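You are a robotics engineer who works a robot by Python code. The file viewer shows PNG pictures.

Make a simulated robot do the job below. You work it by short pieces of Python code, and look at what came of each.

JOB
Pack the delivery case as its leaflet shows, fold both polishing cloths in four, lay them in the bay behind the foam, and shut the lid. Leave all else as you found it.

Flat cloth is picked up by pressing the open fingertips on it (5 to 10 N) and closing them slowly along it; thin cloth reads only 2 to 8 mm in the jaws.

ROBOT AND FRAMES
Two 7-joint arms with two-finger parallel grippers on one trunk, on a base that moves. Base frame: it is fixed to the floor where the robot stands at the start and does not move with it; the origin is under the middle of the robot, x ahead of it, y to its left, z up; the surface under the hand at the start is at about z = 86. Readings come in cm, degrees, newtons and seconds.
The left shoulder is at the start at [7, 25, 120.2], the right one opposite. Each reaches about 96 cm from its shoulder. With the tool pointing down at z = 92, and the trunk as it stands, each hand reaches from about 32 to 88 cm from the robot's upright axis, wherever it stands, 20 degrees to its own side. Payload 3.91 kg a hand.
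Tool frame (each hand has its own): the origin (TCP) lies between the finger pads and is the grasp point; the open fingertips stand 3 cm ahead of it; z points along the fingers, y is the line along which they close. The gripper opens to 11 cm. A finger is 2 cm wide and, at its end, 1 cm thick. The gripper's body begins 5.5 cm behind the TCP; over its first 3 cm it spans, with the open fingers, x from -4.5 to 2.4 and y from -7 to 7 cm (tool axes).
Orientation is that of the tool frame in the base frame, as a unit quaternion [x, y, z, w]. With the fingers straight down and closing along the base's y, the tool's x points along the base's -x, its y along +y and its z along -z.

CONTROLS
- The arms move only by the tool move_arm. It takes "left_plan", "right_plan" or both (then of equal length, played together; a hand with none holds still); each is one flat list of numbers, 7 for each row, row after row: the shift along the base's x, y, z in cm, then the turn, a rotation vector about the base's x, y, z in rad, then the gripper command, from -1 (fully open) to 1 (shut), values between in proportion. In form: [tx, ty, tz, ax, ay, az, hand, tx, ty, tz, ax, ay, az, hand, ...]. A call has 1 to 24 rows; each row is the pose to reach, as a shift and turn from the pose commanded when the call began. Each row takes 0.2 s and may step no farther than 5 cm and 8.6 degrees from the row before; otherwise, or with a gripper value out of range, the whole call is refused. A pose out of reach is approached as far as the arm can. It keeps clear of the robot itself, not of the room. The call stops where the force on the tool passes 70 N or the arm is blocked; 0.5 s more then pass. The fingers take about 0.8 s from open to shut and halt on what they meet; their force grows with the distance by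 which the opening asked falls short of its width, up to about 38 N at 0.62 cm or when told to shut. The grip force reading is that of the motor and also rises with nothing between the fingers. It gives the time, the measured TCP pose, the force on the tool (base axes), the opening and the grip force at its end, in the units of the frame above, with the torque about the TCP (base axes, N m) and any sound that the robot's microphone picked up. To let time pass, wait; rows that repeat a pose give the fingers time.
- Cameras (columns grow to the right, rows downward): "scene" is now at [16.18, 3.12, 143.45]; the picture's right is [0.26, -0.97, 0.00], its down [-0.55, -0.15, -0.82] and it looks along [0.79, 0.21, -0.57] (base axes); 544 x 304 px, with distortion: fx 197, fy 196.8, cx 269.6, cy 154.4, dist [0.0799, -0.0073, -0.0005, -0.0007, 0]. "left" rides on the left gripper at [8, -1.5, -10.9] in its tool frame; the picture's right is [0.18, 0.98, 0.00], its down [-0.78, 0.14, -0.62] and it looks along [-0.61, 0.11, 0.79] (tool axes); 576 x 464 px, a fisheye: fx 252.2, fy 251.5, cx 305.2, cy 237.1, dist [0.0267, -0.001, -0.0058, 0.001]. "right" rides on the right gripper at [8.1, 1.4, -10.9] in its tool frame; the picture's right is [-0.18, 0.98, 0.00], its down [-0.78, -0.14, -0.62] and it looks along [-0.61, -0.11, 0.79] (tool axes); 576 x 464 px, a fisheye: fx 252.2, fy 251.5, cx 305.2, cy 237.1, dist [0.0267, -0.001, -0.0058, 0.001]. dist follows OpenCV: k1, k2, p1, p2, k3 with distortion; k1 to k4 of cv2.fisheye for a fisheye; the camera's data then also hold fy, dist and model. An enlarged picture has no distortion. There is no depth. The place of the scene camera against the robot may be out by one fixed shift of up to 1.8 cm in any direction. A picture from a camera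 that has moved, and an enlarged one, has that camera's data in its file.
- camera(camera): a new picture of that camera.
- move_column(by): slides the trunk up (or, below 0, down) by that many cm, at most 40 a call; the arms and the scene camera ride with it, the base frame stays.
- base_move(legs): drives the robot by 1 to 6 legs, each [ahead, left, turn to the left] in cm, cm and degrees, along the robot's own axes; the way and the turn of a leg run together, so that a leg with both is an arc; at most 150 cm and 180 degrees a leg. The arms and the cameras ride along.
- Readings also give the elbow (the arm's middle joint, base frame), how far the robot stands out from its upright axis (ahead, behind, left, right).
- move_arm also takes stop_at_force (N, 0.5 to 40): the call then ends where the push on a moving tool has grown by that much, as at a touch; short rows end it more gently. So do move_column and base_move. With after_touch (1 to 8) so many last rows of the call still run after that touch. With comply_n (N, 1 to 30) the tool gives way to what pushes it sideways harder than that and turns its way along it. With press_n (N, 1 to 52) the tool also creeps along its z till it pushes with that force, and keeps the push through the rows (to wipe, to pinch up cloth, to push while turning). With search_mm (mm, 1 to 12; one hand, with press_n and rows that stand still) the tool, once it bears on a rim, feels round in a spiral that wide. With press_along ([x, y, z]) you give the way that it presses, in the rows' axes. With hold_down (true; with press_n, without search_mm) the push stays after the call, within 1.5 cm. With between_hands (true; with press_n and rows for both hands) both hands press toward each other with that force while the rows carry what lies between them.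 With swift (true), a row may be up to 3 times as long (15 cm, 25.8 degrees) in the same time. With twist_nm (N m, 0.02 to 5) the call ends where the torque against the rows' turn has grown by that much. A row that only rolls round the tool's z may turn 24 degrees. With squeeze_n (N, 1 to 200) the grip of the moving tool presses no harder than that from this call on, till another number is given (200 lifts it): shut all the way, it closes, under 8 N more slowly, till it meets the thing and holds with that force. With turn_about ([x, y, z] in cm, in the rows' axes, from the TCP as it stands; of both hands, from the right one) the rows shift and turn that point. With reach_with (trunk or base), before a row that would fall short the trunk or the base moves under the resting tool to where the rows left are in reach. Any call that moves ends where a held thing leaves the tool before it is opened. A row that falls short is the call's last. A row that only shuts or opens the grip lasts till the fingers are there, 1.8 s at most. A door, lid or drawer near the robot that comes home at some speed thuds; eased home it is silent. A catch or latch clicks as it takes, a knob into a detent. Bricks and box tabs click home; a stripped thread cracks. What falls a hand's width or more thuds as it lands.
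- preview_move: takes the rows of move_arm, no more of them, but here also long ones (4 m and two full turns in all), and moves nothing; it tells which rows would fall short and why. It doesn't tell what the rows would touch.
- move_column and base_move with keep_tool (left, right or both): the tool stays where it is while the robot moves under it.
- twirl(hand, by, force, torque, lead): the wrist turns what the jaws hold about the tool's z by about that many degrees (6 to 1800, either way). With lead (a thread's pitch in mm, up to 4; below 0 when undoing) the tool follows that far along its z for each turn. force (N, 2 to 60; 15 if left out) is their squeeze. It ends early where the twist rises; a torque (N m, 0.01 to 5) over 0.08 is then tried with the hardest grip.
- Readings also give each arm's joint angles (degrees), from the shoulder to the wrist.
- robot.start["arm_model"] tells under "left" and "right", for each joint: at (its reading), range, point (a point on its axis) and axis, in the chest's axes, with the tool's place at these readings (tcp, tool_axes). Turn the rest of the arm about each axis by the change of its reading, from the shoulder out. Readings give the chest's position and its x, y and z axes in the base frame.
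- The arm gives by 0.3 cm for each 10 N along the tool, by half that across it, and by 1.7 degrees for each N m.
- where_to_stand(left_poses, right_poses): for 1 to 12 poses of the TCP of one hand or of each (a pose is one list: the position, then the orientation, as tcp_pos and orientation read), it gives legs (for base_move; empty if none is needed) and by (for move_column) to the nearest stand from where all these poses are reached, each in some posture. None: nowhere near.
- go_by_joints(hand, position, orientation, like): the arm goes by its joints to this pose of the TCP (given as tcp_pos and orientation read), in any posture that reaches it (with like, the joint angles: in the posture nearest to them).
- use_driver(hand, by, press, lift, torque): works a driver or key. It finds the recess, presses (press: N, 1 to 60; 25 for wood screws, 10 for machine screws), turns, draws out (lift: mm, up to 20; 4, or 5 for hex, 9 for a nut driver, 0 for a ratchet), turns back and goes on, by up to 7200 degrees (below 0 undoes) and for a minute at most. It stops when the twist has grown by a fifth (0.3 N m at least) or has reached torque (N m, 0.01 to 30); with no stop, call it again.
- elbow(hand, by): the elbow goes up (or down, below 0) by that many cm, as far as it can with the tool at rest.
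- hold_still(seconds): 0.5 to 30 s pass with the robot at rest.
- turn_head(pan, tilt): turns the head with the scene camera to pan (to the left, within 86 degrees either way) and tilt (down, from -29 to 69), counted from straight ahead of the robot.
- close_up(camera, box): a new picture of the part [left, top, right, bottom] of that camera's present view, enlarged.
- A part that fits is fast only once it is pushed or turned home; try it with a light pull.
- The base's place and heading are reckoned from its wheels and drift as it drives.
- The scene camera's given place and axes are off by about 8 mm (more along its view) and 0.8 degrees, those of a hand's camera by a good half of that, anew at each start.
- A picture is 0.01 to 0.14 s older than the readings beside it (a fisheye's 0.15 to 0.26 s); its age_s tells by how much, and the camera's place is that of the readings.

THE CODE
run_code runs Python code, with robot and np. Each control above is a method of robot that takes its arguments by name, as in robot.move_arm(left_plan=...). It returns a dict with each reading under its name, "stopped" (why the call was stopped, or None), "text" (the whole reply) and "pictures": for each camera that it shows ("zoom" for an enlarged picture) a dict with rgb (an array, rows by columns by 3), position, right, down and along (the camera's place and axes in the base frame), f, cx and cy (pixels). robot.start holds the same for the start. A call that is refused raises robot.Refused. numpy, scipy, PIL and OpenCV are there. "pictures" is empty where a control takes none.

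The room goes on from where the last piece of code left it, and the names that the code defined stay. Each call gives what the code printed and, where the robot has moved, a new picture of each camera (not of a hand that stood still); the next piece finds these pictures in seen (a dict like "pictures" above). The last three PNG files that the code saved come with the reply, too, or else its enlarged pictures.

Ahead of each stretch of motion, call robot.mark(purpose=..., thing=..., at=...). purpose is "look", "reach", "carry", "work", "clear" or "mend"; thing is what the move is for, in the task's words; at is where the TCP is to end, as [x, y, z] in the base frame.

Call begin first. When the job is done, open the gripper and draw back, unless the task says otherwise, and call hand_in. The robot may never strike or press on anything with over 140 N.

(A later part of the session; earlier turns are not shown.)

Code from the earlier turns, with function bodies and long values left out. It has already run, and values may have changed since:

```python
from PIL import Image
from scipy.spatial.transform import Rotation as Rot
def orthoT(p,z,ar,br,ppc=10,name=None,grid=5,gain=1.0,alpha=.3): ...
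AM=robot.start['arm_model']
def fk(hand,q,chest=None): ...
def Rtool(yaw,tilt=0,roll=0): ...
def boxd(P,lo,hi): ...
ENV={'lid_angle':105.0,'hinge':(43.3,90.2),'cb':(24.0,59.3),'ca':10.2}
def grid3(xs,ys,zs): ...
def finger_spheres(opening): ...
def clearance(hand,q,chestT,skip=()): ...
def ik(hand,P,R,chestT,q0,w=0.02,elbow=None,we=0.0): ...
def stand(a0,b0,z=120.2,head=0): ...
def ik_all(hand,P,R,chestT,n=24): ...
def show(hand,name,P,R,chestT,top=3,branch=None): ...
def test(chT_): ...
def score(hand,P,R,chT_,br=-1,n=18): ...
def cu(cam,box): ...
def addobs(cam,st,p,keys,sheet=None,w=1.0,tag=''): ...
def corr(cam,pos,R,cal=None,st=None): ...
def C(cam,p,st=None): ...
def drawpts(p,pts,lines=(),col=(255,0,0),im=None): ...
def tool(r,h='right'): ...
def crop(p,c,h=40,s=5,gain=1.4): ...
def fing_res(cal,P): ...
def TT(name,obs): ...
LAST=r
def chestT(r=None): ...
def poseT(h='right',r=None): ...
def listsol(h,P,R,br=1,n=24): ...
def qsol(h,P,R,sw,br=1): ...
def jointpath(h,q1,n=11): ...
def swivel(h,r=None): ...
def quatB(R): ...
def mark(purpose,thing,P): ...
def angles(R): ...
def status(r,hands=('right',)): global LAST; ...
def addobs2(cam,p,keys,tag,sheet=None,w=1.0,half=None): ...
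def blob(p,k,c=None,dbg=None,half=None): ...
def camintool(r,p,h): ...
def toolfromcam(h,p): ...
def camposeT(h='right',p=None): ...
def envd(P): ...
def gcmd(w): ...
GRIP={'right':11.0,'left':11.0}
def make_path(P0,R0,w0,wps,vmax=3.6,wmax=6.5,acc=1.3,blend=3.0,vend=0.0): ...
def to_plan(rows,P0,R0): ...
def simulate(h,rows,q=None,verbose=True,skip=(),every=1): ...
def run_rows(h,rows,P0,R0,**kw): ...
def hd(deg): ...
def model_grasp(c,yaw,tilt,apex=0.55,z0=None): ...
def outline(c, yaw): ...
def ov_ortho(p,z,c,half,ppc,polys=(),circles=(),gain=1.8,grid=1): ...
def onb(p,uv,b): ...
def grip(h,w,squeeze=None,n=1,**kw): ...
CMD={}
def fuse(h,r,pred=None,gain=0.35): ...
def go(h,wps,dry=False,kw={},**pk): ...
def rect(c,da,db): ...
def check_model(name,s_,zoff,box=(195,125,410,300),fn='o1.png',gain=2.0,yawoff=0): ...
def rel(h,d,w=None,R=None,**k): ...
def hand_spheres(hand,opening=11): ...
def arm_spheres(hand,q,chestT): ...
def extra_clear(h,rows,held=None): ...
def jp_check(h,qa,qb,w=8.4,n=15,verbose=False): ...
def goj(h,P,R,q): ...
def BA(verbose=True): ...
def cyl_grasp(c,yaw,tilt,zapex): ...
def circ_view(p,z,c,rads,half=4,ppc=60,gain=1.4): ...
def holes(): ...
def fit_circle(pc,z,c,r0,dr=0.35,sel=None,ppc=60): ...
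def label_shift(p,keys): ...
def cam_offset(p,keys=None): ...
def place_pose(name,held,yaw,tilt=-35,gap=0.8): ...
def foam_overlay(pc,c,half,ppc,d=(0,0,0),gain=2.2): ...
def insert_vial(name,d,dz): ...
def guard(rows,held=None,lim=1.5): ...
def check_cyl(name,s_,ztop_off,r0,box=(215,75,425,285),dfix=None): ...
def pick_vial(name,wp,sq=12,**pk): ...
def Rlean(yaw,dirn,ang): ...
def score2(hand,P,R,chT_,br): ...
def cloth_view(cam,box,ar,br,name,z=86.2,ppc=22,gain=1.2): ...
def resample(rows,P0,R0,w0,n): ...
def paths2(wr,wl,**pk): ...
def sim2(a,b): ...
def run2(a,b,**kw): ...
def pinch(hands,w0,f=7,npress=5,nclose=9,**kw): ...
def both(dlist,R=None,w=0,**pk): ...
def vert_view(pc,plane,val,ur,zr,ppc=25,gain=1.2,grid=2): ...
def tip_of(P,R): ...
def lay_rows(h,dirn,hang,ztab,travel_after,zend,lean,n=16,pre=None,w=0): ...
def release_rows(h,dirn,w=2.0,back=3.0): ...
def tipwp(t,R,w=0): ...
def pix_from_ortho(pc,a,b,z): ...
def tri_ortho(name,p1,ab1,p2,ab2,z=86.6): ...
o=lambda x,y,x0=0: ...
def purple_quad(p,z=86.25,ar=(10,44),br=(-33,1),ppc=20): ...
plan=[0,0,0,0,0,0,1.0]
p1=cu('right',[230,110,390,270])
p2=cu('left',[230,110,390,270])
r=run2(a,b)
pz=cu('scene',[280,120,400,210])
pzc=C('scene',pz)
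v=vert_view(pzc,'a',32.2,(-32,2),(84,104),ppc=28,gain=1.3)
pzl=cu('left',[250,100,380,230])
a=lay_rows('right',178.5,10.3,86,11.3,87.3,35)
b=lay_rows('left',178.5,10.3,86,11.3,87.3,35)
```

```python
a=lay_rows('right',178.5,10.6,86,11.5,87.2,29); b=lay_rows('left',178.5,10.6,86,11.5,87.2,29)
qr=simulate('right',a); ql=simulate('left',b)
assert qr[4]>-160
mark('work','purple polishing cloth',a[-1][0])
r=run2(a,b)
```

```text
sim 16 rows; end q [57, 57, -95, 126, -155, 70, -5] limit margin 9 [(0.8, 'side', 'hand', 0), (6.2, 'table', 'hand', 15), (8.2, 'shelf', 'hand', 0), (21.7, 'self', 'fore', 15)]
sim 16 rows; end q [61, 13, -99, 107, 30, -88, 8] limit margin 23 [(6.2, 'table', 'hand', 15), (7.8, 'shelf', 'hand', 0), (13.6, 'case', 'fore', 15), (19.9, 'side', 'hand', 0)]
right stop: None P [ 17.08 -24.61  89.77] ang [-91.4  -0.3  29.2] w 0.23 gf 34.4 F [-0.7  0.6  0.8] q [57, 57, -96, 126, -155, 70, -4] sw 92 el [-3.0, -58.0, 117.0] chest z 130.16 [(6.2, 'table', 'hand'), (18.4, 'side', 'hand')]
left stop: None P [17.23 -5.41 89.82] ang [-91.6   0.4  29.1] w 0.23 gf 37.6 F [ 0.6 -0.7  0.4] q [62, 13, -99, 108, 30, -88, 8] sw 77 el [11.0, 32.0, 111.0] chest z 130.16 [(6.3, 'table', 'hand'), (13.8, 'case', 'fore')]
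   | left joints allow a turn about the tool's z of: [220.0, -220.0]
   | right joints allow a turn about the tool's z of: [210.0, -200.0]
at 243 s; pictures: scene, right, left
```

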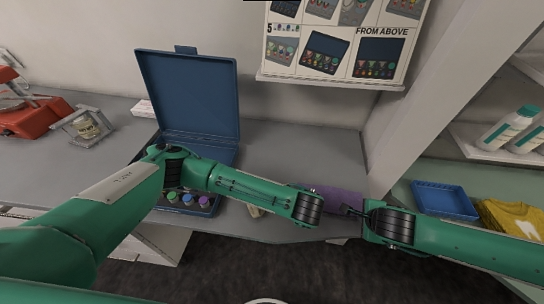

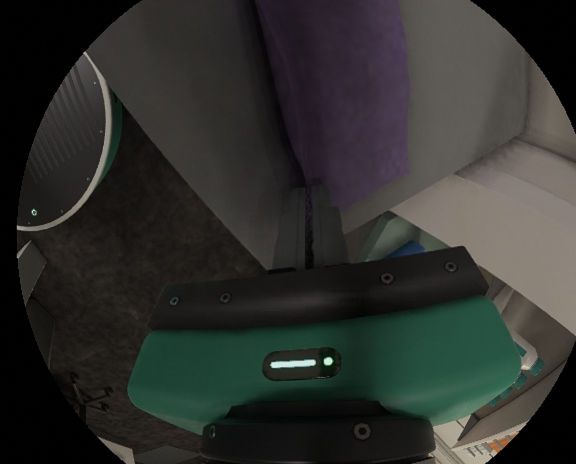

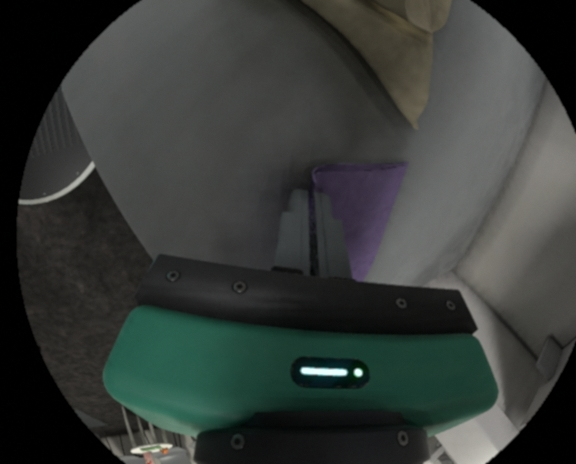

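```python
a=release_rows('right',178.5,w=2.2,back=3.5); b=release_rows('left',178.5,w=2.2,back=3.5)
qr=simulate('right',a); ql=simulate('left',b)
mark('clear','purple polishing cloth',a[-1][0])
r=run2(a,b)
```

```text
sim 6 rows; end q [59, 59, -95, 131, -153, 73, -4] limit margin 9 [(6.3, 'table', 'hand', 0), (17.5, 'side', 'hand', 2), (19.3, 'self', 'hand', 5), (31.4, 'shelf', 'hand', 2)]
sim 6 rows; end q [63, 13, -98, 112, 31, -92, 10] limit margin 23 [(6.3, 'table', 'hand', 0), (14.0, 'case', 'fore', 0), (18.6, 'self', 'hand', 5), (26.9, 'side', 'hand', 2)]
right stop: None P [ 15.24 -24.65  92.69] ang [-91.3  -0.1  29.2] w 2.23 gf 0.2 F [-0.8  0.3  0. ] q [60, 59, -96, 131, -154, 73, -4] sw 91 el [-4.0, -59.0, 119.0] chest z 130.13 [(9.1, 'table', 'hand'), (19.0, 'self', 'hand')]
left stop: None P [15.48 -5.28 92.57] ang [-91.7   0.1  29.5] w 2.2 gf 0.0 F [-0.3  0.7 -1.2] q [62, 13, -98, 112, 31, -93, 10] sw 76 el [12.0, 31.0, 111.0] chest z 130.13 [(9.1, 'table', 'hand'), (15.0, 'case', 'fore')]
   | left joints allow a turn about the tool's z of: [230.0, -220.0]
   | right joints allow a turn about the tool's z of: [210.0, -200.0]
at 245 s; pictures: scene, right, left
```

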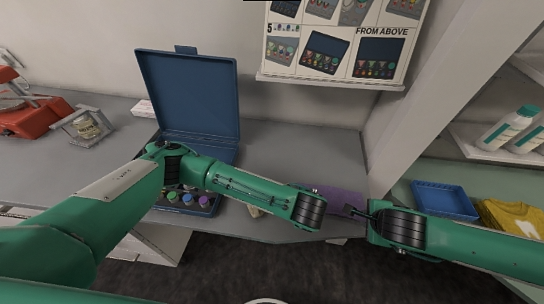

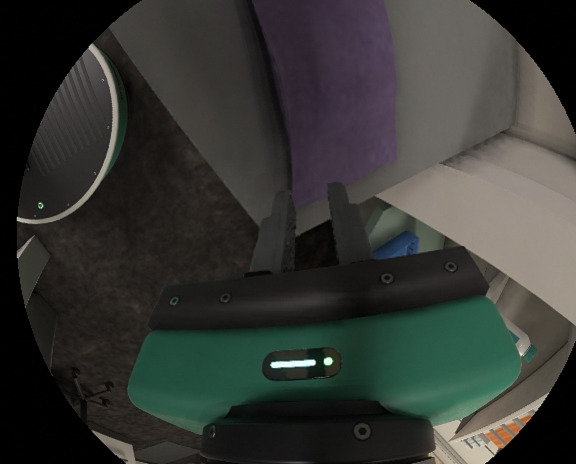

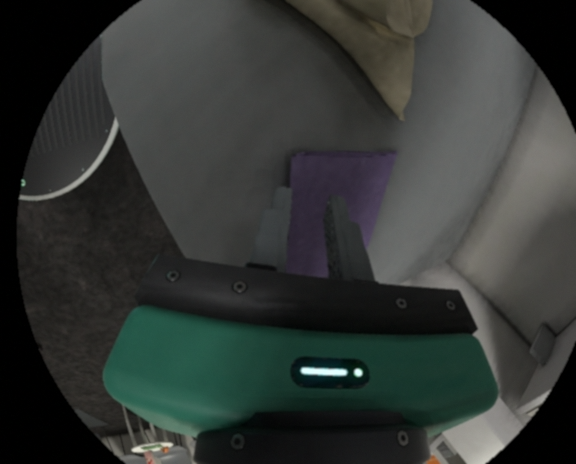

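```python
pl=C('left',seen['left']); pr=C('right',seen['right']); psn=C('scene',seen['scene'])
ims=[orthoT(p,86.5,(12,36),(-31,1),ppc=17,grid=2,gain=1.5) for p in (pl,pr,psn)]
Image.fromarray(np.hstack(ims)).save('o.png')
p1=cu('left',[265,110,425,270]); p2=cu('right',[240,60,420,240])
Image.fromarray(np.hstack([np.clip(p1['rgb']*1.6,0,255).astype(np.uint8),np.clip(p2['rgb']*1.6,0,255).astype(np.uint8)])).save('z.png')
v=vert_view(C('left',p1),'b',-3.1,(14,32),(84,91),ppc=50,gain=1.7,grid=1); Image.fromarray(v).save('v.png')
```

```text
at 245 s; pictures: o.png, z.png, v.png
```

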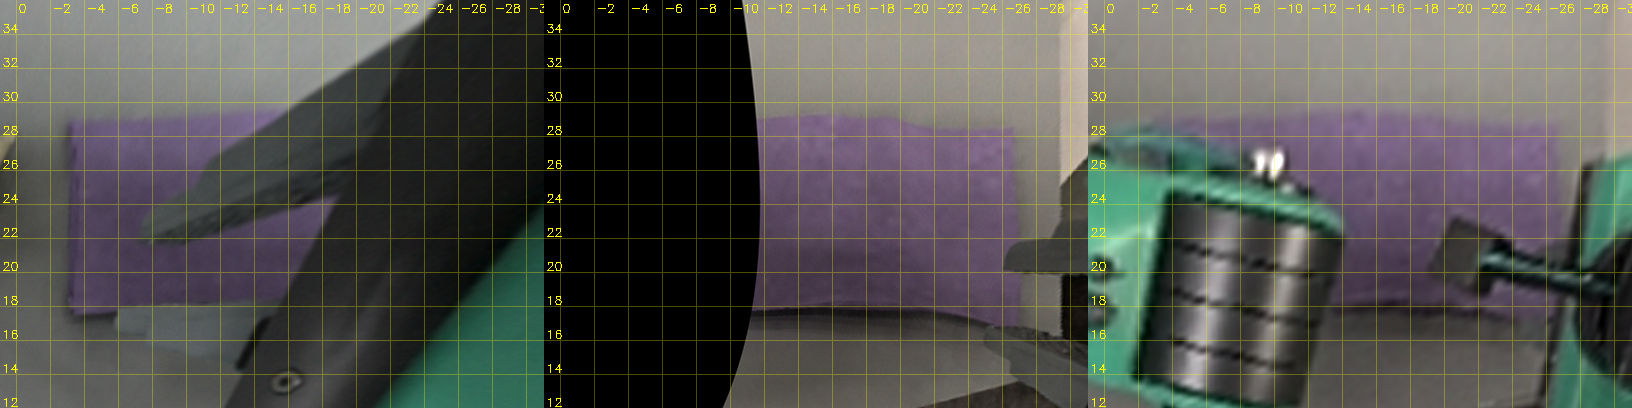

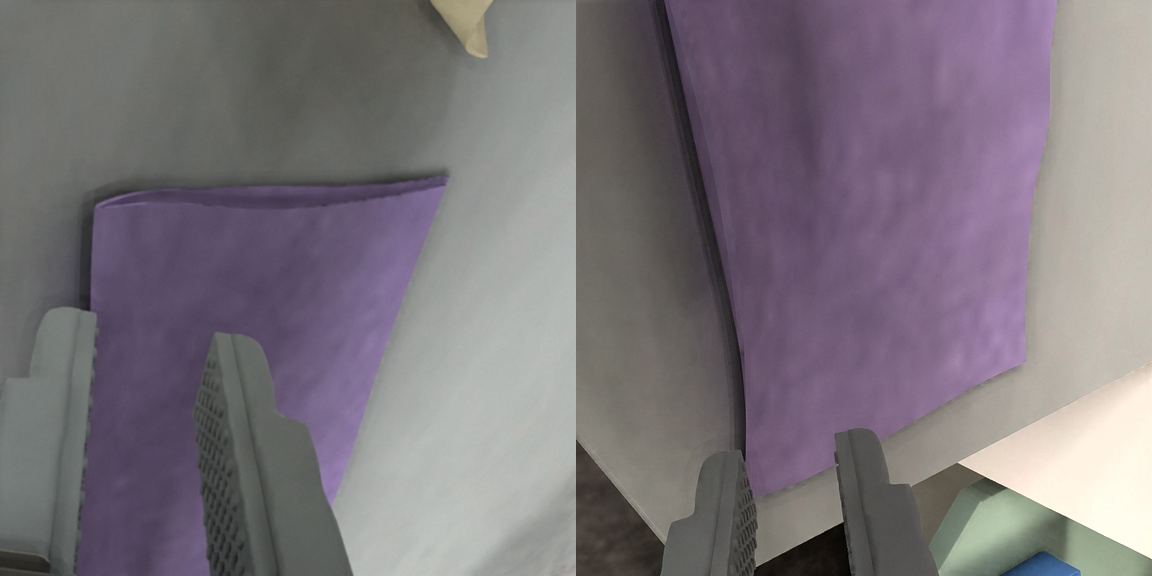

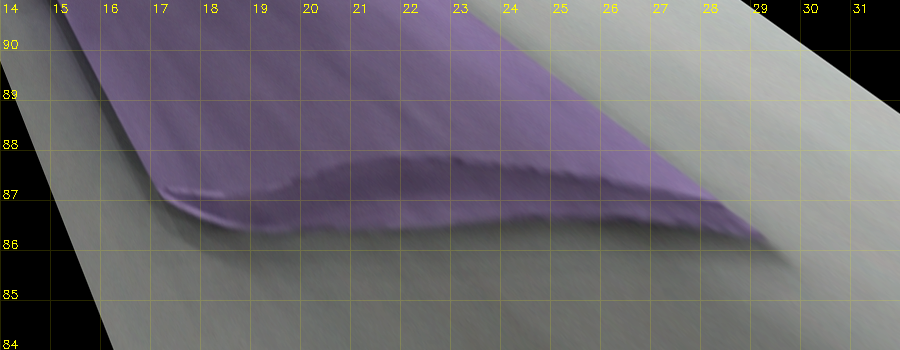

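```python
def track(h,wps,q,chT,P0,R0):
    rows=make_path(P0,R0,0,wps); rg=np.array(AM[h]['range']); mm=99; emax=0; worst={}
    for i,(P,R,w) in enumerate(rows):
        q,e=ik(h,P,R,chT,q,w=0.3); emax=max(emax,e); mm=min(mm,np.minimum(q-rg[:,0],rg[:,1]-q).min())
        for c in clearance(h,q,chT):
            if c[1] not in worst or c[0]<worst[c[1]][0]: worst[c[1]]=(c[0],c[2])
    return q,round(mm),round(emax,2),sorted([(v[0],k,v[1]) for k,v in worst.items()])[:3]
def apart(qr,ql,chT):
    C1,r1,l1=arm_spheres('right',qr,chT); C2,r2,l2=arm_spheres('left',ql,chT)
    d=np.linalg.norm(C1[:,None]-C2[None],axis=2)-r1[:,None]-r2[None]; i,j=np.unravel_index(d.argmin(),d.shape)
    return round(float(d.min()),1),l1[i],l2[j]
ch=chestT()
Rn=Rtool(0,16); Rf=Rtool(180,0)
Pn=np.array([19.3,-15.05,86.9])-3*Rn[:,2]; Pf=np.array([27.3,-15.05,89.9])
for far in ('right','left'):
    near='left' if far=='right' else 'right'
    qs={}
    for h,P,R,ym in ((far,Pf,Rf,-135),(near,Pn,Rn,-45)):
        q,mm,e,w=track(h,[(P+[0,0,6],Rtool(ym,0),0),(P,R,0)],np.array(LAST[h+'_joint angles']),ch,*CMD[h]); qs[h]=q
        print('far',far,h,np.round(q),mm,e,w,'el',np.round(fk(h,q,ch)[2][3]))
    print('   apart',apart(qs['right'],qs['left'],ch))
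```

```text
far right right [  57.   32.  -76.   93. -117.   87.   59.] 12 0.0 [(9.2, 'table', 'hand'), (11.1, 'side', 'fore'), (11.7, 'shelf', 'hand')] el [  7. -46. 112.]
far right left [ 45.  -2. -75.  89.  28. -98.  77.] 13 0.0 [(6.7, 'case', 'fore'), (8.6, 'table', 'hand'), (18.9, 'self', 'hand')] el [  5.  21. 102.]
   apart (1.3, 'fore', 'hand')
far left left [  70.   -5.  -95.   64.   73.  -79. -108.] 18 0.0 [(9.2, 'table', 'hand'), (12.1, 'side', 'hand'), (12.7, 'shelf', 'hand')] el [ 14.  19. 117.]
far left right [  75.   39. -109.  117. -132.   70.  -90.] 12 0.0 [(8.6, 'table', 'hand'), (17.2, 'side', 'fore'), (19.5, 'self', 'hand')] el [  8. -49. 121.]
   apart (1.8, 'hand', 'hand')
at 245 s; pictures: none, as the robot has not moved
```

```python
def pairpose(mid,yawrot,leandir=0,lean=0,half=4.0,tn=16,tf=0,pitch=0):
    """mid: midpoint of the two tips; pair along a at yawrot=0; returns (Pfar,Rfar),(Pnear,Rnear)"""
    G=Rot.from_rotvec(np.cross([0,0,1.],hd(leandir))*np.radians(lean)).as_matrix()@Rot.from_euler('z',yawrot,degrees=True).as_matrix()@Rot.from_euler('y',-pitch,degrees=True).as_matrix()
    out=[]
    for s,R in ((1,Rtool(180,tf)),(-1,Rtool(0,tn))):
        t=np.array(mid,float)+G@np.array([s*half,0,0]); R=G@R; out.append((t-3*R[:,2],R))
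    return out
def seqcheck(far,a0,b0,seq,tn=16,tf=0,z=130.1):
    near='left' if far=='right' else 'right'; ch=chestT(); qs={}; res={}
    p0=pairpose((23.3,-15.05,86.9),0,tn=tn,tf=tf); p1=pairpose((25,-10,103),0,tn=tn,tf=tf)
    for k,h,ym in ((0,far,-135),(1,near,-45)):
        q,*_=track(h,[(p0[k][0]+[0,0,6],Rtool(ym,0),0),(*p0[k],0),(*p1[k],0)],np.array(LAST[h+'_joint angles']),ch,*CMD[h])
        d=np.array([a0,b0,z])-ch[0]; ch2=(ch[0]+d,ch[1])
        wps=[(*pairpose(*s[:4],tn=tn,tf=tf,pitch=s[4] if len(s)>4 else 0)[k],0) for s in seq]
        q,mm,e,w=track(h,wps,q,ch2,p1[k][0]+d,p1[k][1]); qs[h]=q
        print('  ',h,np.round(q).astype(int).tolist(),'margin',mm,'err',e,w,'el',np.round(fk(h,q,ch2)[2][3]))
    print('   apart',apart(qs['right'],qs['left'],ch2))
print(chestT()[0])
for a0,b0 in ((-30,22),(-30,32),(-24,27)):
    for slot in (50.5,33):
        print('Y far=right',a0,b0,slot)
        seqcheck('right',a0,b0,[((30,slot-5,103),-60,180,5),((38,slot,102),-90,180,15),((39.5,slot,98),-90,180,20),((29.5,slot,88.6),-90,180,32)],tn=8,tf=8)
```

```text
[-29.77496779  -0.67844908 130.13      ]
Y far=right -30 22 50.5
   right [57, -13, -85, 67, -155, 75, 171] margin 1 err 0.0 [(2.7, 'case', 'hand'), (3.1, 'shelf', 'hand'), (5.5, 'lid', 'hand')] el [  9.   8. 109.]
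   left [36, 61, -59, 108, 43, -53, -42] margin 1 err 0.0 [(2.7, 'case', 'hand'), (4.1, 'ltable', 'hand'), (5.5, 'lid', 'hand')] el [-10.  81. 114.]
   apart (1.7, 'hand', 'hand')
Y far=right -30 22 33
   right [52, 12, -80, 94, -156, 78, 167] margin 5 err 0.0 [(2.7, 'case', 'hand'), (3.1, 'shelf', 'hand'), (5.5, 'lid', 'hand')] el [  8. -10. 106.]
   left [47, 42, -72, 109, 31, -67, -23] margin 1 err 0.0 [(2.7, 'case', 'hand'), (5.5, 'lid', 'hand'), (6.9, 'table', 'hand')] el [ -0.  72. 109.]
   apart (1.7, 'hand', 'hand')
Y far=right -30 32 50.5
   right [55, 2, -83, 84, -155, 78, 171] margin 1 err 0.0 [(2.7, 'case', 'hand'), (5.5, 'lid', 'hand'), (5.6, 'shelf', 'hand')] el [ 10.   7. 108.]
   left [42, 51, -66, 110, 35, -61, -31] margin 1 err 0.0 [(2.7, 'case', 'hand'), (4.1, 'ltable', 'hand'), (5.5, 'lid', 'hand')] el [ -5.  87. 111.]
   apart (1.7, 'hand', 'hand')
Y far=right -30 32 33
   right [48, 25, -74, 103, -155, 76, 161] margin 9 err 0.0 [(2.7, 'case', 'hand'), (4.5, 'shelf', 'hand'), (5.5, 'lid', 'hand')] el [  5.  -9. 106.]
   left [53, 30, -80, 105, 28, -72, -15] margin 1 err 0.0 [(2.7, 'case', 'hand'), (5.5, 'lid', 'hand'), (6.9, 'table', 'hand')] el [  5.  75. 109.]
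   apart (1.7, 'hand', 'hand')
Y far=right -24 27 50.5
   right [49, -4, -81, 86, -163, 85, 171] margin 1 err 0.08 [(-0.9, 'shelf', 'hand'), (2.7, 'case', 'hand'), (4.2, 'lid', 'hand')] el [ 13.   7. 104.]
   left [34, 61, -62, 119, 33, -57, -30] margin 1 err 0.0 [(2.7, 'case', 'hand'), (4.1, 'ltable', 'hand'), (5.5, 'lid', 'hand')] el [ -5.  86. 114.]
   apart (1.7, 'hand', 'hand')
Y far=right -24 27 33
   right [48, 21, -80, 108, -160, 83, 170] margin 2 err 0.0 [(-1.1, 'shelf', 'hand'), (2.7, 'case', 'hand'), (5.5, 'lid', 'hand')] el [ 11. -10. 105.]
   left [47, 39, -79, 117, 24, -74, -13] margin 1 err 0.0 [(2.7, 'case', 'hand'), (5.5, 'lid', 'hand'), (6.9, 'table', 'hand')] el [  7.  75. 109.]
   apart (1.7, 'hand', 'hand')
at 245 s; pictures: none, as the robot has not moved
```

```python
_envd_old=envd
def envd(P):
    out=_envd_old(P)
    an=np.radians(ENV['lid_angle']); u=np.array([-np.cos(an),0,np.sin(an)]); n=np.array([np.sin(an),0,np.cos(an)])
    Q=P-np.array([ENV['hinge'][0],0,ENV['hinge'][1]]); L=np.stack([Q@u,P[:,1],Q@n],-1); b0,b1=ENV['cb']
    out['lid']=np.min([boxd(L,(0,b0,2.7),(32.8,b1,3.2)),boxd(L,(0,b0,0),(32.8,b0+.7,3.2)),boxd(L,(0,b1-.7,0),(32.8,b1,3.2)),boxd(L,(32,b0,0),(32.8,b1,3.2)),boxd(L,(0,b0,0),(.7,b1,3.2)),boxd(L,(32.8,37.5,1.5),(35.3,45.8,2.6))],axis=0)
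    return out
for far in ('right','left'):
  for a0,b0 in ((-30,22),(-30,35),(-24,30)):
    for nm,seq in (('left slot, toward -b',[((30,50,103),0,-90,5,3),((32.3,56.5,99),0,-90,15,5),((32.3,46,88.6),0,-90,27,5)]),
                   ('left slot, toward +b',[((30,38,103),0,90,5,3),((32.3,41,99),0,90,15,10),((32.3,54.5,88.6),0,90,27,12)]),
                   ('right slot, toward +b',[((30,26,103),0,90,5,3),((32.3,27.3,99),0,90,15,5),((32.3,38,88.6),0,90,27,5)])):
        print('far',far,a0,b0,nm); seqcheck(far,a0,b0,seq)
```

```text
far right -30 22 left slot, toward -b
   right [69, -11, -90, 44, -95, 54, 53] margin 1 err 3.77 [(2.2, 'lid', 'hand'), (3.7, 'case', 'hand'), (4.7, 'shelf', 'hand')] el [ 13.   7. 116.]
   left [46, 36, -69, 104, 23, -102, 53] margin 1 err 0.0 [(2.4, 'case', 'hand'), (6.6, 'table', 'hand'), (10.4, 'ltable', 'fore')] el [  1.  69. 107.]
   apart (1.8, 'hand', 'hand')
far right -30 22 left slot, toward +b
   right [68, -22, -90, 47, -132, 77, 66] margin 1 err 13.67 [(4.5, 'shelf', 'hand'), (6.6, 'case', 'hand'), (6.7, 'lid', 'hand')] el [ 10.  14. 117.]
   left [20, 59, -39, 103, 66, -46, 34] margin 1 err 0.0 [(1.1, 'ltable', 'hand'), (2.2, 'case', 'hand'), (5.6, 'table', 'hand')] el [-14.  80. 110.]
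   apart (0.5, 'hand', 'hand')
far right -30 22 right slot, toward +b
   right [69, -22, -90, 35, -126, 91, 58] margin 1 err 4.13 [(3.6, 'shelf', 'hand'), (4.0, 'lid', 'hand'), (4.8, 'case', 'hand')] el [ 11.  14. 117.]
   left [30, 42, -47, 106, 53, -62, 50] margin 1 err 0.0 [(2.4, 'case', 'hand'), (6.6, 'table', 'hand'), (7.9, 'ltable', 'fore')] el [ -7.  72. 104.]
   apart (-0.5, 'hand', 'hand')
far right -30 35 left slot, toward -b
   right [58, 6, -69, 66, -113, 66, 52] margin 13 err 0.0 [(2.2, 'lid', 'hand'), (3.7, 'case', 'hand'), (7.9, 'table', 'hand')] el [ 11.   7. 109.]
   left [52, 20, -77, 96, 24, -108, 61] margin 1 err 0.0 [(2.4, 'case', 'hand'), (6.6, 'table', 'hand'), (9.8, 'ltable', 'fore')] el [  7.  71. 107.]
   apart (1.2, 'fore', 'hand')
far right -30 35 left slot, toward +b
   right [69, -22, -90, 40, -132, 89, 61] margin 1 err 5.24 [(4.7, 'lid', 'hand'), (4.9, 'case', 'hand'), (5.0, 'ltable', 'hand')] el [ 10.  27. 117.]
   left [28, 47, -48, 108, 47, -53, 53] margin 1 err 0.0 [(1.1, 'ltable', 'hand'), (2.2, 'case', 'hand'), (5.6, 'table', 'hand')] el [ -9.  88. 106.]
   apart (-0.8, 'hand', 'hand')
far right -30 35 right slot, toward +b
   right [69, -10, -90, 46, -126, 99, 57] margin 13 err 0.0 [(2.5, 'lid', 'hand'), (3.7, 'case', 'hand'), (7.9, 'table', 'hand')] el [ 13.  19. 116.]
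   left [36, 28, -56, 103, 41, -66, 62] margin 2 err 0.0 [(2.4, 'case', 'hand'), (5.2, 'ltable', 'fore'), (6.6, 'table', 'hand')] el [ -1.  77. 102.]
   apart (1.0, 'fore', 'hand')
far right -24 30 left slot, toward -b
   right [56, 5, -73, 74, -118, 66, 63] margin 9 err 0.0 [(2.2, 'lid', 'hand'), (2.5, 'shelf', 'hand'), (3.7, 'case', 'hand')] el [ 16.   4. 108.]
   left [48, 29, -78, 109, 23, -111, 64] margin 1 err 0.0 [(2.4, 'case', 'hand'), (6.6, 'table', 'hand'), (9.3, 'ltable', 'fore')] el [ 10.  72. 106.]
   apart (1.8, 'hand', 'hand')
far right -24 30 left slot, toward +b
   right [66, -22, -90, 50, -133, 91, 69] margin 1 err 6.72 [(2.6, 'shelf', 'hand'), (4.2, 'lid', 'hand'), (5.3, 'case', 'hand')] el [ 16.  22. 116.]
   left [20, 59, -47, 116, 49, -46, 55] margin 1 err 0.0 [(1.1, 'ltable', 'hand'), (2.2, 'case', 'hand'), (5.6, 'table', 'hand')] el [ -9.  88. 110.]
   apart (-0.9, 'hand', 'hand')
far right -24 30 right slot, toward +b
   right [68, -12, -92, 53, -124, 103, 66] margin 9 err 0.0 [(2.5, 'lid', 'hand'), (2.8, 'shelf', 'hand'), (3.7, 'case', 'hand')] el [ 18.  15. 116.]
   left [30, 37, -55, 114, 41, -65, 65] margin 1 err 0.0 [(2.4, 'case', 'hand'), (5.2, 'ltable', 'fore'), (6.6, 'table', 'hand')] el [  0.  78. 102.]
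   apart (1.8, 'hand', 'hand')
far left -30 22 left slot, toward -b
   left [75, 26, -100, 77, 61, -91, -124] margin 24 err 0.0 [(2.5, 'lid', 'hand'), (3.7, 'case', 'hand'), (5.0, 'shelf', 'hand')] el [ 12.  63. 121.]
   right [64, -3, -93, 74, -135, 54, -87] margin 1 err 0.28 [(2.4, 'case', 'hand'), (6.6, 'table', 'hand'), (13.8, 'lid', 'hand')] el [ 12.   1. 113.]
   apart (0.9, 'hand', 'fore')
far left -30 22 left slot, toward +b
   left [59, 54, -75, 80, 97, -55, -162] margin 10 err 0.0 [(2.4, 'lid', 'hand'), (3.3, 'ltable', 'hand'), (4.7, 'case', 'hand')] el [ -2.  78. 118.]
   right [59, -22, -90, 58, -154, 85, -109] margin 1 err 9.93 [(3.7, 'case', 'hand'), (7.9, 'table', 'hand'), (8.0, 'ltable', 'hand')] el [  8.  14. 111.]
   apart (4.9, 'hand', 'hand')
far left -30 22 right slot, toward +b
   left [62, 39, -77, 80, 89, -60, -145] margin 24 err 0.0 [(2.2, 'lid', 'hand'), (3.7, 'case', 'hand'), (4.5, 'shelf', 'hand')] el [  5.  70. 115.]
   right [74, -22, -110, 53, -120, 92, -103] margin 1 err 0.0 [(2.4, 'case', 'hand'), (6.6, 'table', 'hand'), (13.8, 'lid', 'hand')] el [ 11.  14. 119.]
   apart (-0.3, 'hand', 'fore')
far left -30 35 left slot, toward -b
   left [76, 11, -102, 68, 65, -93, -119] margin 22 err 0.0 [(2.5, 'lid', 'hand'), (3.7, 'case', 'hand'), (7.9, 'table', 'hand')] el [ 15.  65. 120.]
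   right [69, 15, -99, 92, -134, 49, -83] margin 20 err 0.0 [(2.4, 'case', 'hand'), (6.6, 'table', 'hand'), (13.8, 'lid', 'hand')] el [ 13.   2. 116.]
   apart (1.6, 'hand', 'fore')
far left -30 35 left slot, toward +b
   left [61, 45, -78, 86, 85, -53, -143] margin 24 err 0.0 [(2.4, 'lid', 'hand'), (3.3, 'ltable', 'hand'), (4.7, 'case', 'hand')] el [  3.  87. 116.]
   right [59, -22, -90, 53, -154, 99, -111] margin 1 err 0.84 [(1.3, 'ltable', 'hand'), (2.1, 'case', 'hand'), (5.8, 'table', 'hand')] el [  8.  27. 111.]
   apart (1.4, 'hand', 'fore')
far left -30 35 right slot, toward +b
   left [63, 26, -80, 77, 82, -59, -133] margin 25 err 0.0 [(2.2, 'lid', 'hand'), (3.7, 'case', 'hand'), (7.9, 'table', 'hand')] el [ 10.  75. 114.]
   right [79, -3, -112, 79, -121, 92, -95] margin 20 err 0.0 [(2.4, 'case', 'hand'), (6.6, 'table', 'hand'), (13.8, 'lid', 'hand')] el [ 16.  14. 121.]
   apart (1.0, 'hand', 'fore')
far left -24 30 left slot, toward -b
   left [75, 22, -101, 86, 62, -96, -112] margin 19 err 0.0 [(2.5, 'lid', 'hand'), (3.7, 'case', 'hand'), (5.4, 'shelf', 'hand')] el [ 19.  68. 120.]
   right [69, 9, -102, 95, -140, 54, -72] margin 13 err 0.0 [(2.4, 'case', 'hand'), (6.6, 'table', 'hand'), (13.8, 'lid', 'hand')] el [ 20.   1. 115.]
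   apart (1.8, 'hand', 'hand')
far left -24 30 left slot, toward +b
   left [59, 56, -80, 96, 86, -50, -143] margin 24 err 0.0 [(2.4, 'lid', 'hand'), (3.3, 'ltable', 'hand'), (4.7, 'case', 'hand')] el [  4.  87. 118.]
   right [55, -22, -90, 62, -157, 101, -106] margin 1 err 3.51 [(2.2, 'case', 'hand'), (2.6, 'ltable', 'hand'), (6.4, 'table', 'hand')] el [ 12.  22. 109.]
   apart (2.5, 'hand', 'hand')
far left -24 30 right slot, toward +b
   left [61, 37, -82, 92, 80, -57, -128] margin 25 err 0.0 [(2.2, 'lid', 'hand'), (3.7, 'case', 'hand'), (5.6, 'shelf', 'hand')] el [ 12.  77. 115.]
   right [78, -9, -113, 80, -118, 96, -88] margin 14 err 0.0 [(2.4, 'case', 'hand'), (6.6, 'table', 'hand'), (13.8, 'lid', 'hand')] el [ 21.  13. 121.]
   apart (1.7, 'hand', 'fore')
at 245 s; pictures: none, as the robot has not moved
```

```python
Rf=Rtool(180.5,0); Rn=Rtool(0.5,19)
tf_=np.array([27.25,-15.0,86.9]); tn_=np.array([19.35,-15.1,87.1]); W=5.6
Pf=tf_-3*Rf[:,2]; Pn=tn_-3*Rn[:,2]
wr=[(np.array([15.0,-20.5,94.5]),Rlean(-40,180,22),W),(Pn+[-0.8,0,2.6],Rn,W),(Pn,Rn,W)]
wl=[(np.array([25.0,-8.0,95.5]),Rlean(-145,180,4),W),(Pf+[0.6,0,2.8],Rf,W),(Pf,Rf,W)]
a,b=paths2(wr,wl); sim2(a,b)
for x,y in zip(a,b): print(np.round(tip_of(x[0],x[1]),1),np.round(tip_of(y[0],y[1]),1))
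```

```text
sim 19 rows; end q [77, 38, -113, 118, -135, 69, -86] limit margin 11 [(8.6, 'table', 'hand', 18), (19.2, 'self', 'hand', 1), (19.3, 'side', 'hand', 18), (28.8, 'shelf', 'fore', 18)]
sim 19 rows; end q [72, -5, -97, 65, 75, -77, -107] limit margin 18 [(9.2, 'table', 'hand', 0), (12.2, 'side', 'hand', 16), (13.1, 'shelf', 'hand', 14), (15.3, 'case', 'fore', 0)]
  hands apart (2.3, 18) elbows [  9. -49. 122.] [ 14.  19. 117.]
   every row is in reach
[ 16.7 -24.5  90.1] [17.3 -5.4 90.2]
[ 16.7 -24.2  90.2] [17.8 -5.6 90.3]
[ 16.6 -23.7  90.4] [18.7 -6.  90.5]
[ 16.5 -23.2  90.6] [19.5 -6.3 90.8]
[ 16.5 -22.7  90.8] [20.4 -6.6 91. ]
[ 16.4 -22.2  91. ] [21.2 -6.9 91.3]
[ 16.3 -21.8  91.2] [22.1 -7.1 91.5]
[ 16.2 -21.3  91.4] [22.9 -7.4 91.8]
[ 16.2 -20.8  91.6] [23.8 -7.6 92. ]
[ 16.3 -20.1  91.5] [24.6 -7.9 92.3]
[ 16.6 -19.4  91.3] [25.3 -8.5 92.3]
[ 17.  -18.5  91. ] [25.8 -9.7 91.8]
[ 17.4 -17.7  90.7] [ 26.3 -10.9  91.3]
[ 17.7 -16.9  90.4] [ 26.8 -12.2  90.8]
[ 18.1 -16.1  90.1] [ 27.2 -13.4  90.3]
[ 18.4 -15.4  89.7] [ 27.7 -14.5  89.9]
[ 18.8 -15.1  88.8] [ 27.6 -15.   88.7]
[ 19.2 -15.1  87.6] [ 27.4 -15.   87.4]
[ 19.4 -15.1  87.1] [ 27.2 -15.   86.9]
at 245 s; pictures: scene
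```

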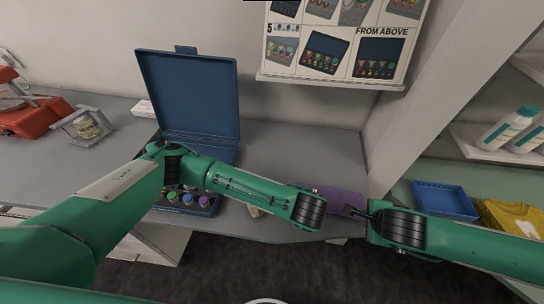

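```python
mark('reach','purple polishing cloth',Pn)
r=run2(a,b)
pl=C('left',robot.camera(camera='left')['pictures']['left']); pr=C('right',robot.camera(camera='right')['pictures']['right'])
ims=[orthoT(p,86.5,(12,36),(-31,1),ppc=20,grid=2,gain=1.5) for p in (pl,pr)]
Image.fromarray(np.hstack(ims)).save('o.png')
```

```text
right stop: None P [ 18.27 -15.11  89.95] ang [ 0.7 19.1  0.4] w 5.55 gf 0.0 F [-0.3  0.1  0. ] q [77, 39, -113, 119, -136, 69, -86] sw 100 el [8.0, -49.0, 122.0] chest z 130.25 [(8.7, 'table', 'hand'), (19.4, 'side', 'hand')]
left stop: None P [ 27.06 -15.02  89.74] ang [-1.795e+02  2.000e-01  1.000e-01] w 5.58 gf 0.1 F [0.  0.2 0. ] q [72, -5, -98, 65, 77, -77, -106] sw 87 el [15.0, 19.0, 118.0] chest z 130.25 [(9.5, 'table', 'hand'), (12.4, 'side', 'hand')]
   | left joints allow a turn about the tool's z of: [60.0, -300.0]
   | right joints allow a turn about the tool's z of: [140.0, -110.0]
at 249 s; pictures: scene, right, left, o.png
```

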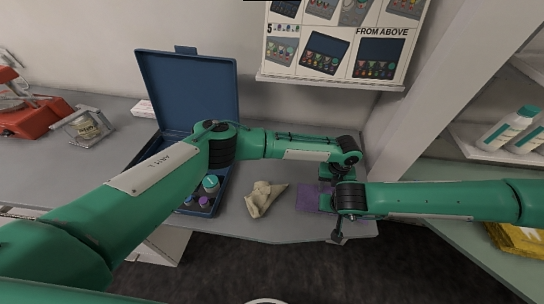

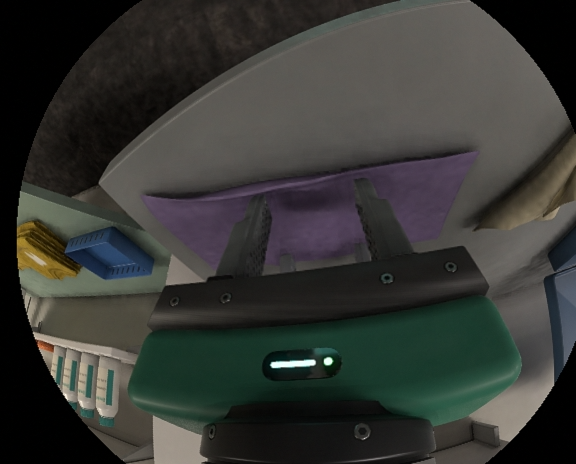

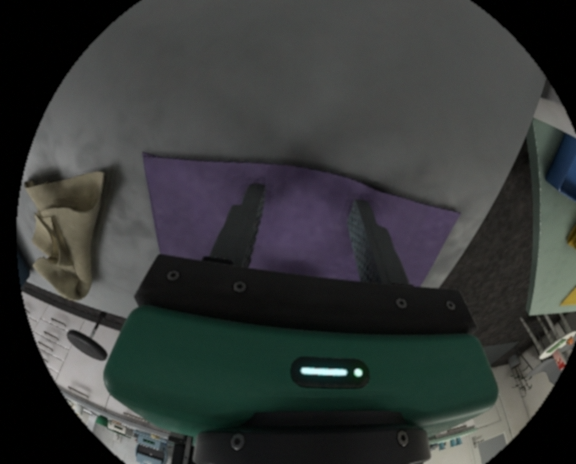

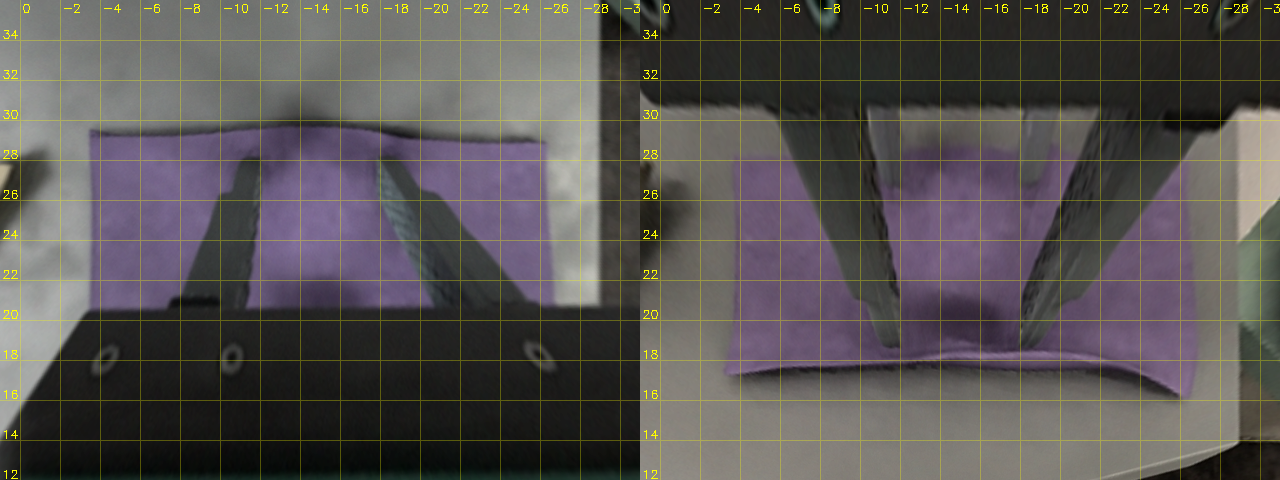

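```python
mark('work','purple polishing cloth',CMD['right'][0]-[0,0,0.5])
r=pinch(('right','left'),W,f=7,npress=5,nclose=10,press_along=[0,0,-1])
p1=cu('right',[230,110,390,270]); p2=cu('left',[230,110,390,270])
Image.fromarray(np.hstack([np.clip(p1['rgb']*1.5,0,255).astype(np.uint8),np.clip(p2['rgb']*1.5,0,255).astype(np.uint8)])).save('z.png')
```

```text
right stop: None P [ 18.34 -15.05  89.45] ang [ 0.5 19.1  0.4] w 0.74 gf 22.9 F [ 0.6 -2.   7. ] q [76, 38, -113, 118, -137, 68, -86] sw 99 el [8.0, -49.0, 122.0] chest z 130.3 [(8.2, 'table', 'hand'), (19.4, 'side', 'hand')]
left stop: None P [ 27.13 -15.07  89.19] ang [-179.4    0.2    0.3] w 0.96 gf 37.7 F [-2.2 -0.5  7.8] q [72, -5, -98, 64, 76, -76, -107] sw 86 el [15.0, 19.0, 118.0] chest z 130.3 [(8.9, 'table', 'hand'), (12.4, 'side', 'hand')]
   | left joints allow a turn about the tool's z of: [60.0, -300.0]
   | right joints allow a turn about the tool's z of: [140.0, -110.0]
at 253 s; pictures: scene, right, left, z.png
```

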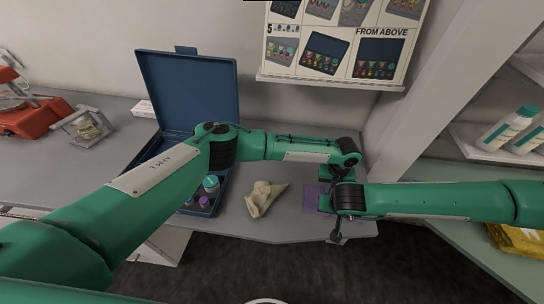

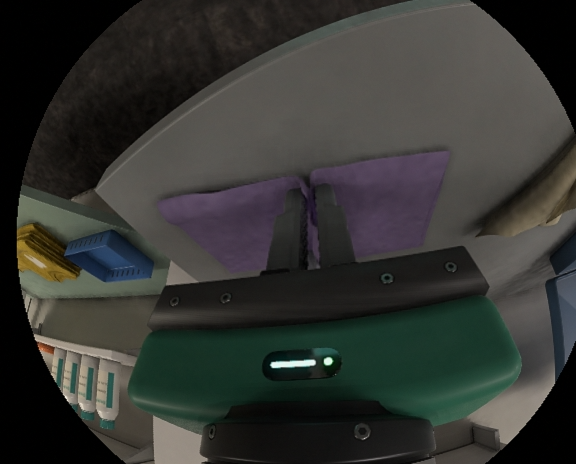

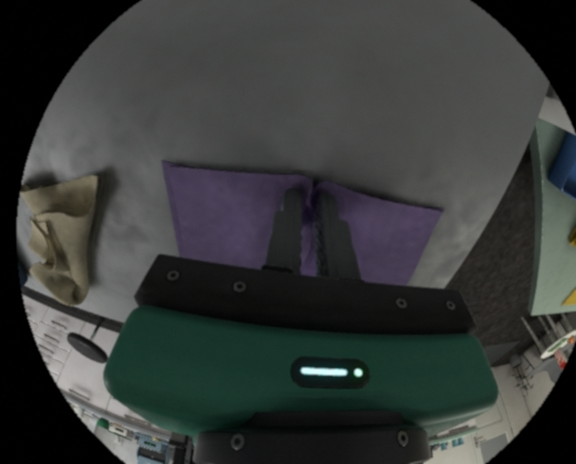

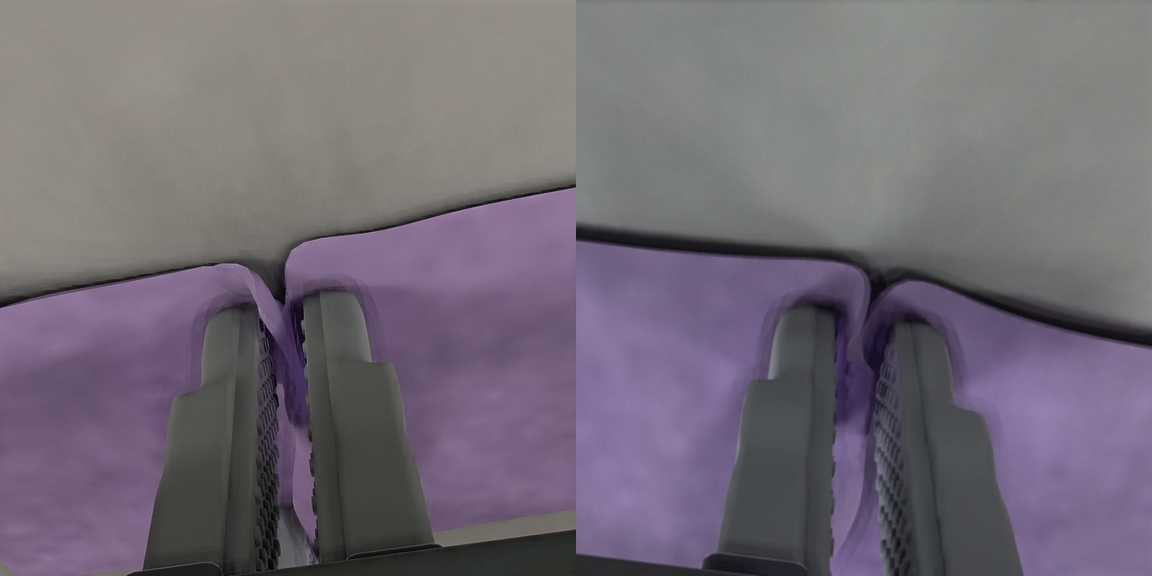

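```python
a,b=both([(0,0,4.5)],vmax=1.6,acc=0.8)
mark('work','purple polishing cloth',a[-1][0]+[0,0,12])
r=run2(a,b)
p1=cu('right',[190,90,430,290]); p2=cu('left',[190,90,430,290])
Image.fromarray(np.hstack([np.clip(p1['rgb']*1.5,0,255).astype(np.uint8),np.clip(p2['rgb']*1.5,0,255).astype(np.uint8)])).save('z.png')
```

```text
right stop: None P [ 18.46 -15.17  93.53] ang [ 0.6 18.9  0.3] w 0.34 gf 7.3 F [ 0.3  0.5 -0.7] q [80, 40, -111, 122, -132, 71, -87] sw 99 el [8.0, -50.0, 124.0] chest z 130.19 [(12.3, 'table', 'hand'), (19.3, 'side', 'hand')]
left stop: None P [ 27.24 -15.13  93.6 ] ang [-1.793e+02  2.000e-01  1.000e-01] w 0.93 gf 36.3 F [-1.8  0.4  0.1] q [75, -4, -96, 69, 78, -80, -105] sw 86 el [15.0, 20.0, 120.0] chest z 130.19 [(12.4, 'side', 'hand'), (12.8, 'shelf', 'hand')]
   | left joints allow a turn about the tool's z of: [60.0, -300.0]
   | right joints allow a turn about the tool's z of: [140.0, -110.0]
at 255 s; pictures: scene, right, left, z.png
```

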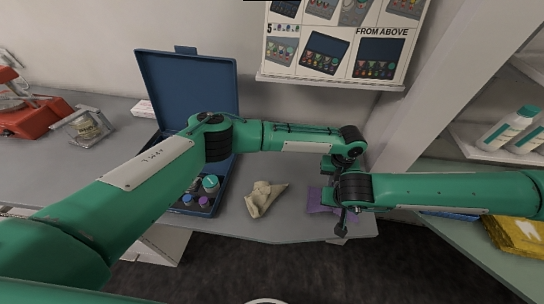

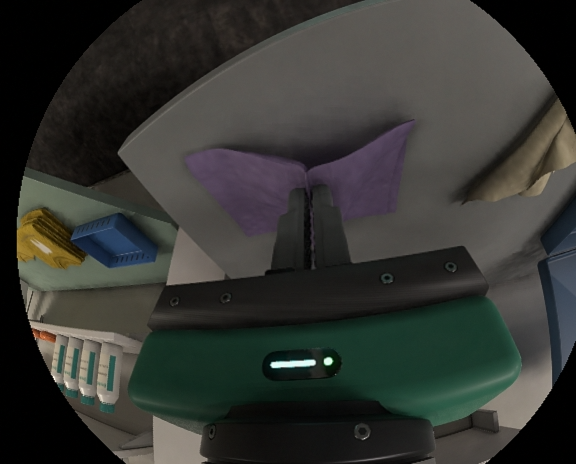

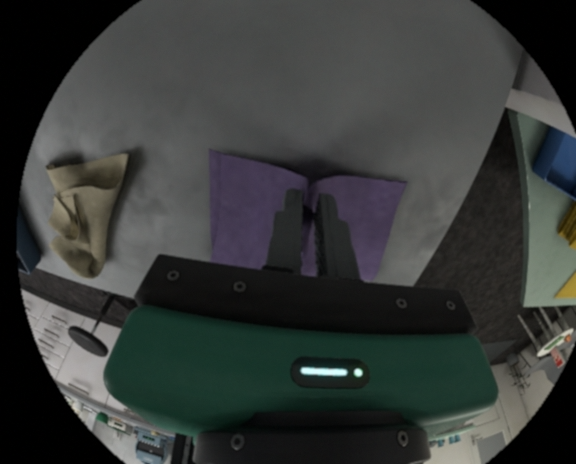

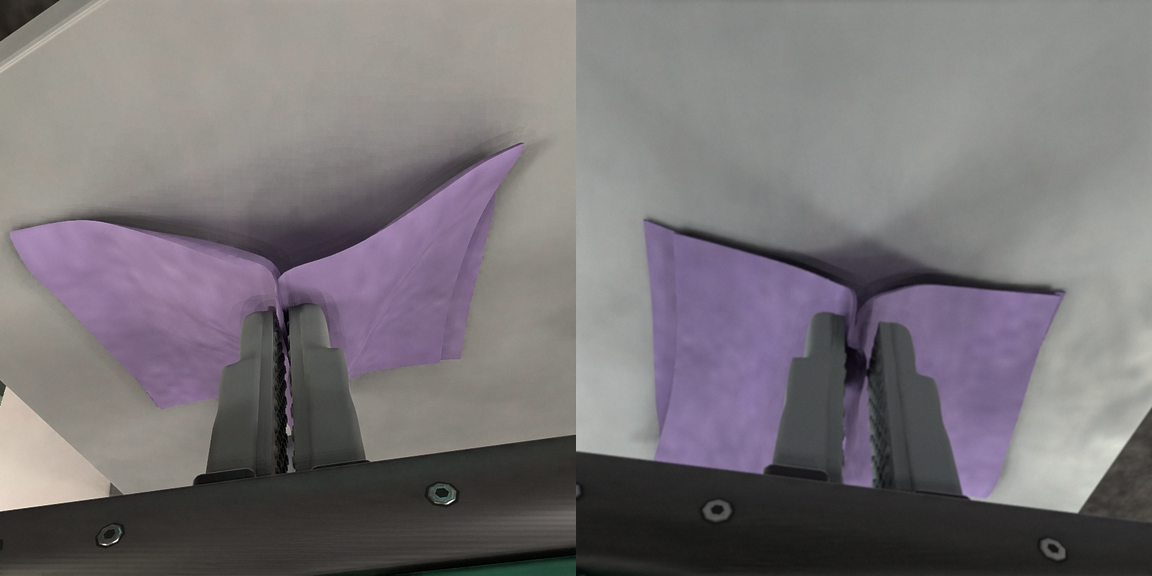

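```python
a,b=both([(0,0,6.5),(0.5,2.0,12.0)],vmax=1.8,acc=0.8)
qr=simulate('right',a); ql=simulate('left',b)
r=run2(a,b)
p1=cu('right',[190,70,430,270]); p2=cu('left',[190,70,430,270])
Image.fromarray(np.hstack([np.clip(p1['rgb']*1.5,0,255).astype(np.uint8),np.clip(p2['rgb']*1.5,0,255).astype(np.uint8)])).save('z.png')
```

```text
sim 10 rows; end q [92, 39, -103, 126, -116, 79, -89] limit margin 18 [(12.9, 'table', 'hand', 0), (19.3, 'side', 'hand', 0), (20.4, 'self', 'hand', 7), (24.2, 'shelf', 'hand', 8)]
sim 10 rows; end q [84, 0, -90, 76, 84, -88, -104] limit margin 19 [(6.3, 'shelf', 'hand', 8), (12.3, 'side', 'hand', 0), (13.7, 'table', 'hand', 0), (23.5, 'case', 'fore', 0)]
right stop: None P [ 18.77 -13.2  105.48] ang [ 0.6 18.9  0.3] w 0.34 gf 8.3 F [ 0.5  0.3 -0.1] q [92, 39, -104, 127, -115, 79, -88] sw 98 el [9.0, -49.0, 131.0] chest z 129.97 [(20.0, 'self', 'hand'), (20.1, 'side', 'hand')]
left stop: None P [ 27.61 -13.   105.5 ] ang [-179.4    0.3    0.2] w 0.93 gf 36.4 F [-0.7  0.4 -0.2] q [84, 0, -90, 77, 84, -89, -103] sw 86 el [17.0, 22.0, 126.0] chest z 129.97 [(6.7, 'shelf', 'hand'), (13.8, 'side', 'hand')]
   | left joints allow a turn about the tool's z of: [60.0, -280.0]
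   | right joints allow a turn about the tool's z of: [140.0, -90.0]
at 258 s; pictures: scene, right, left, z.png
```

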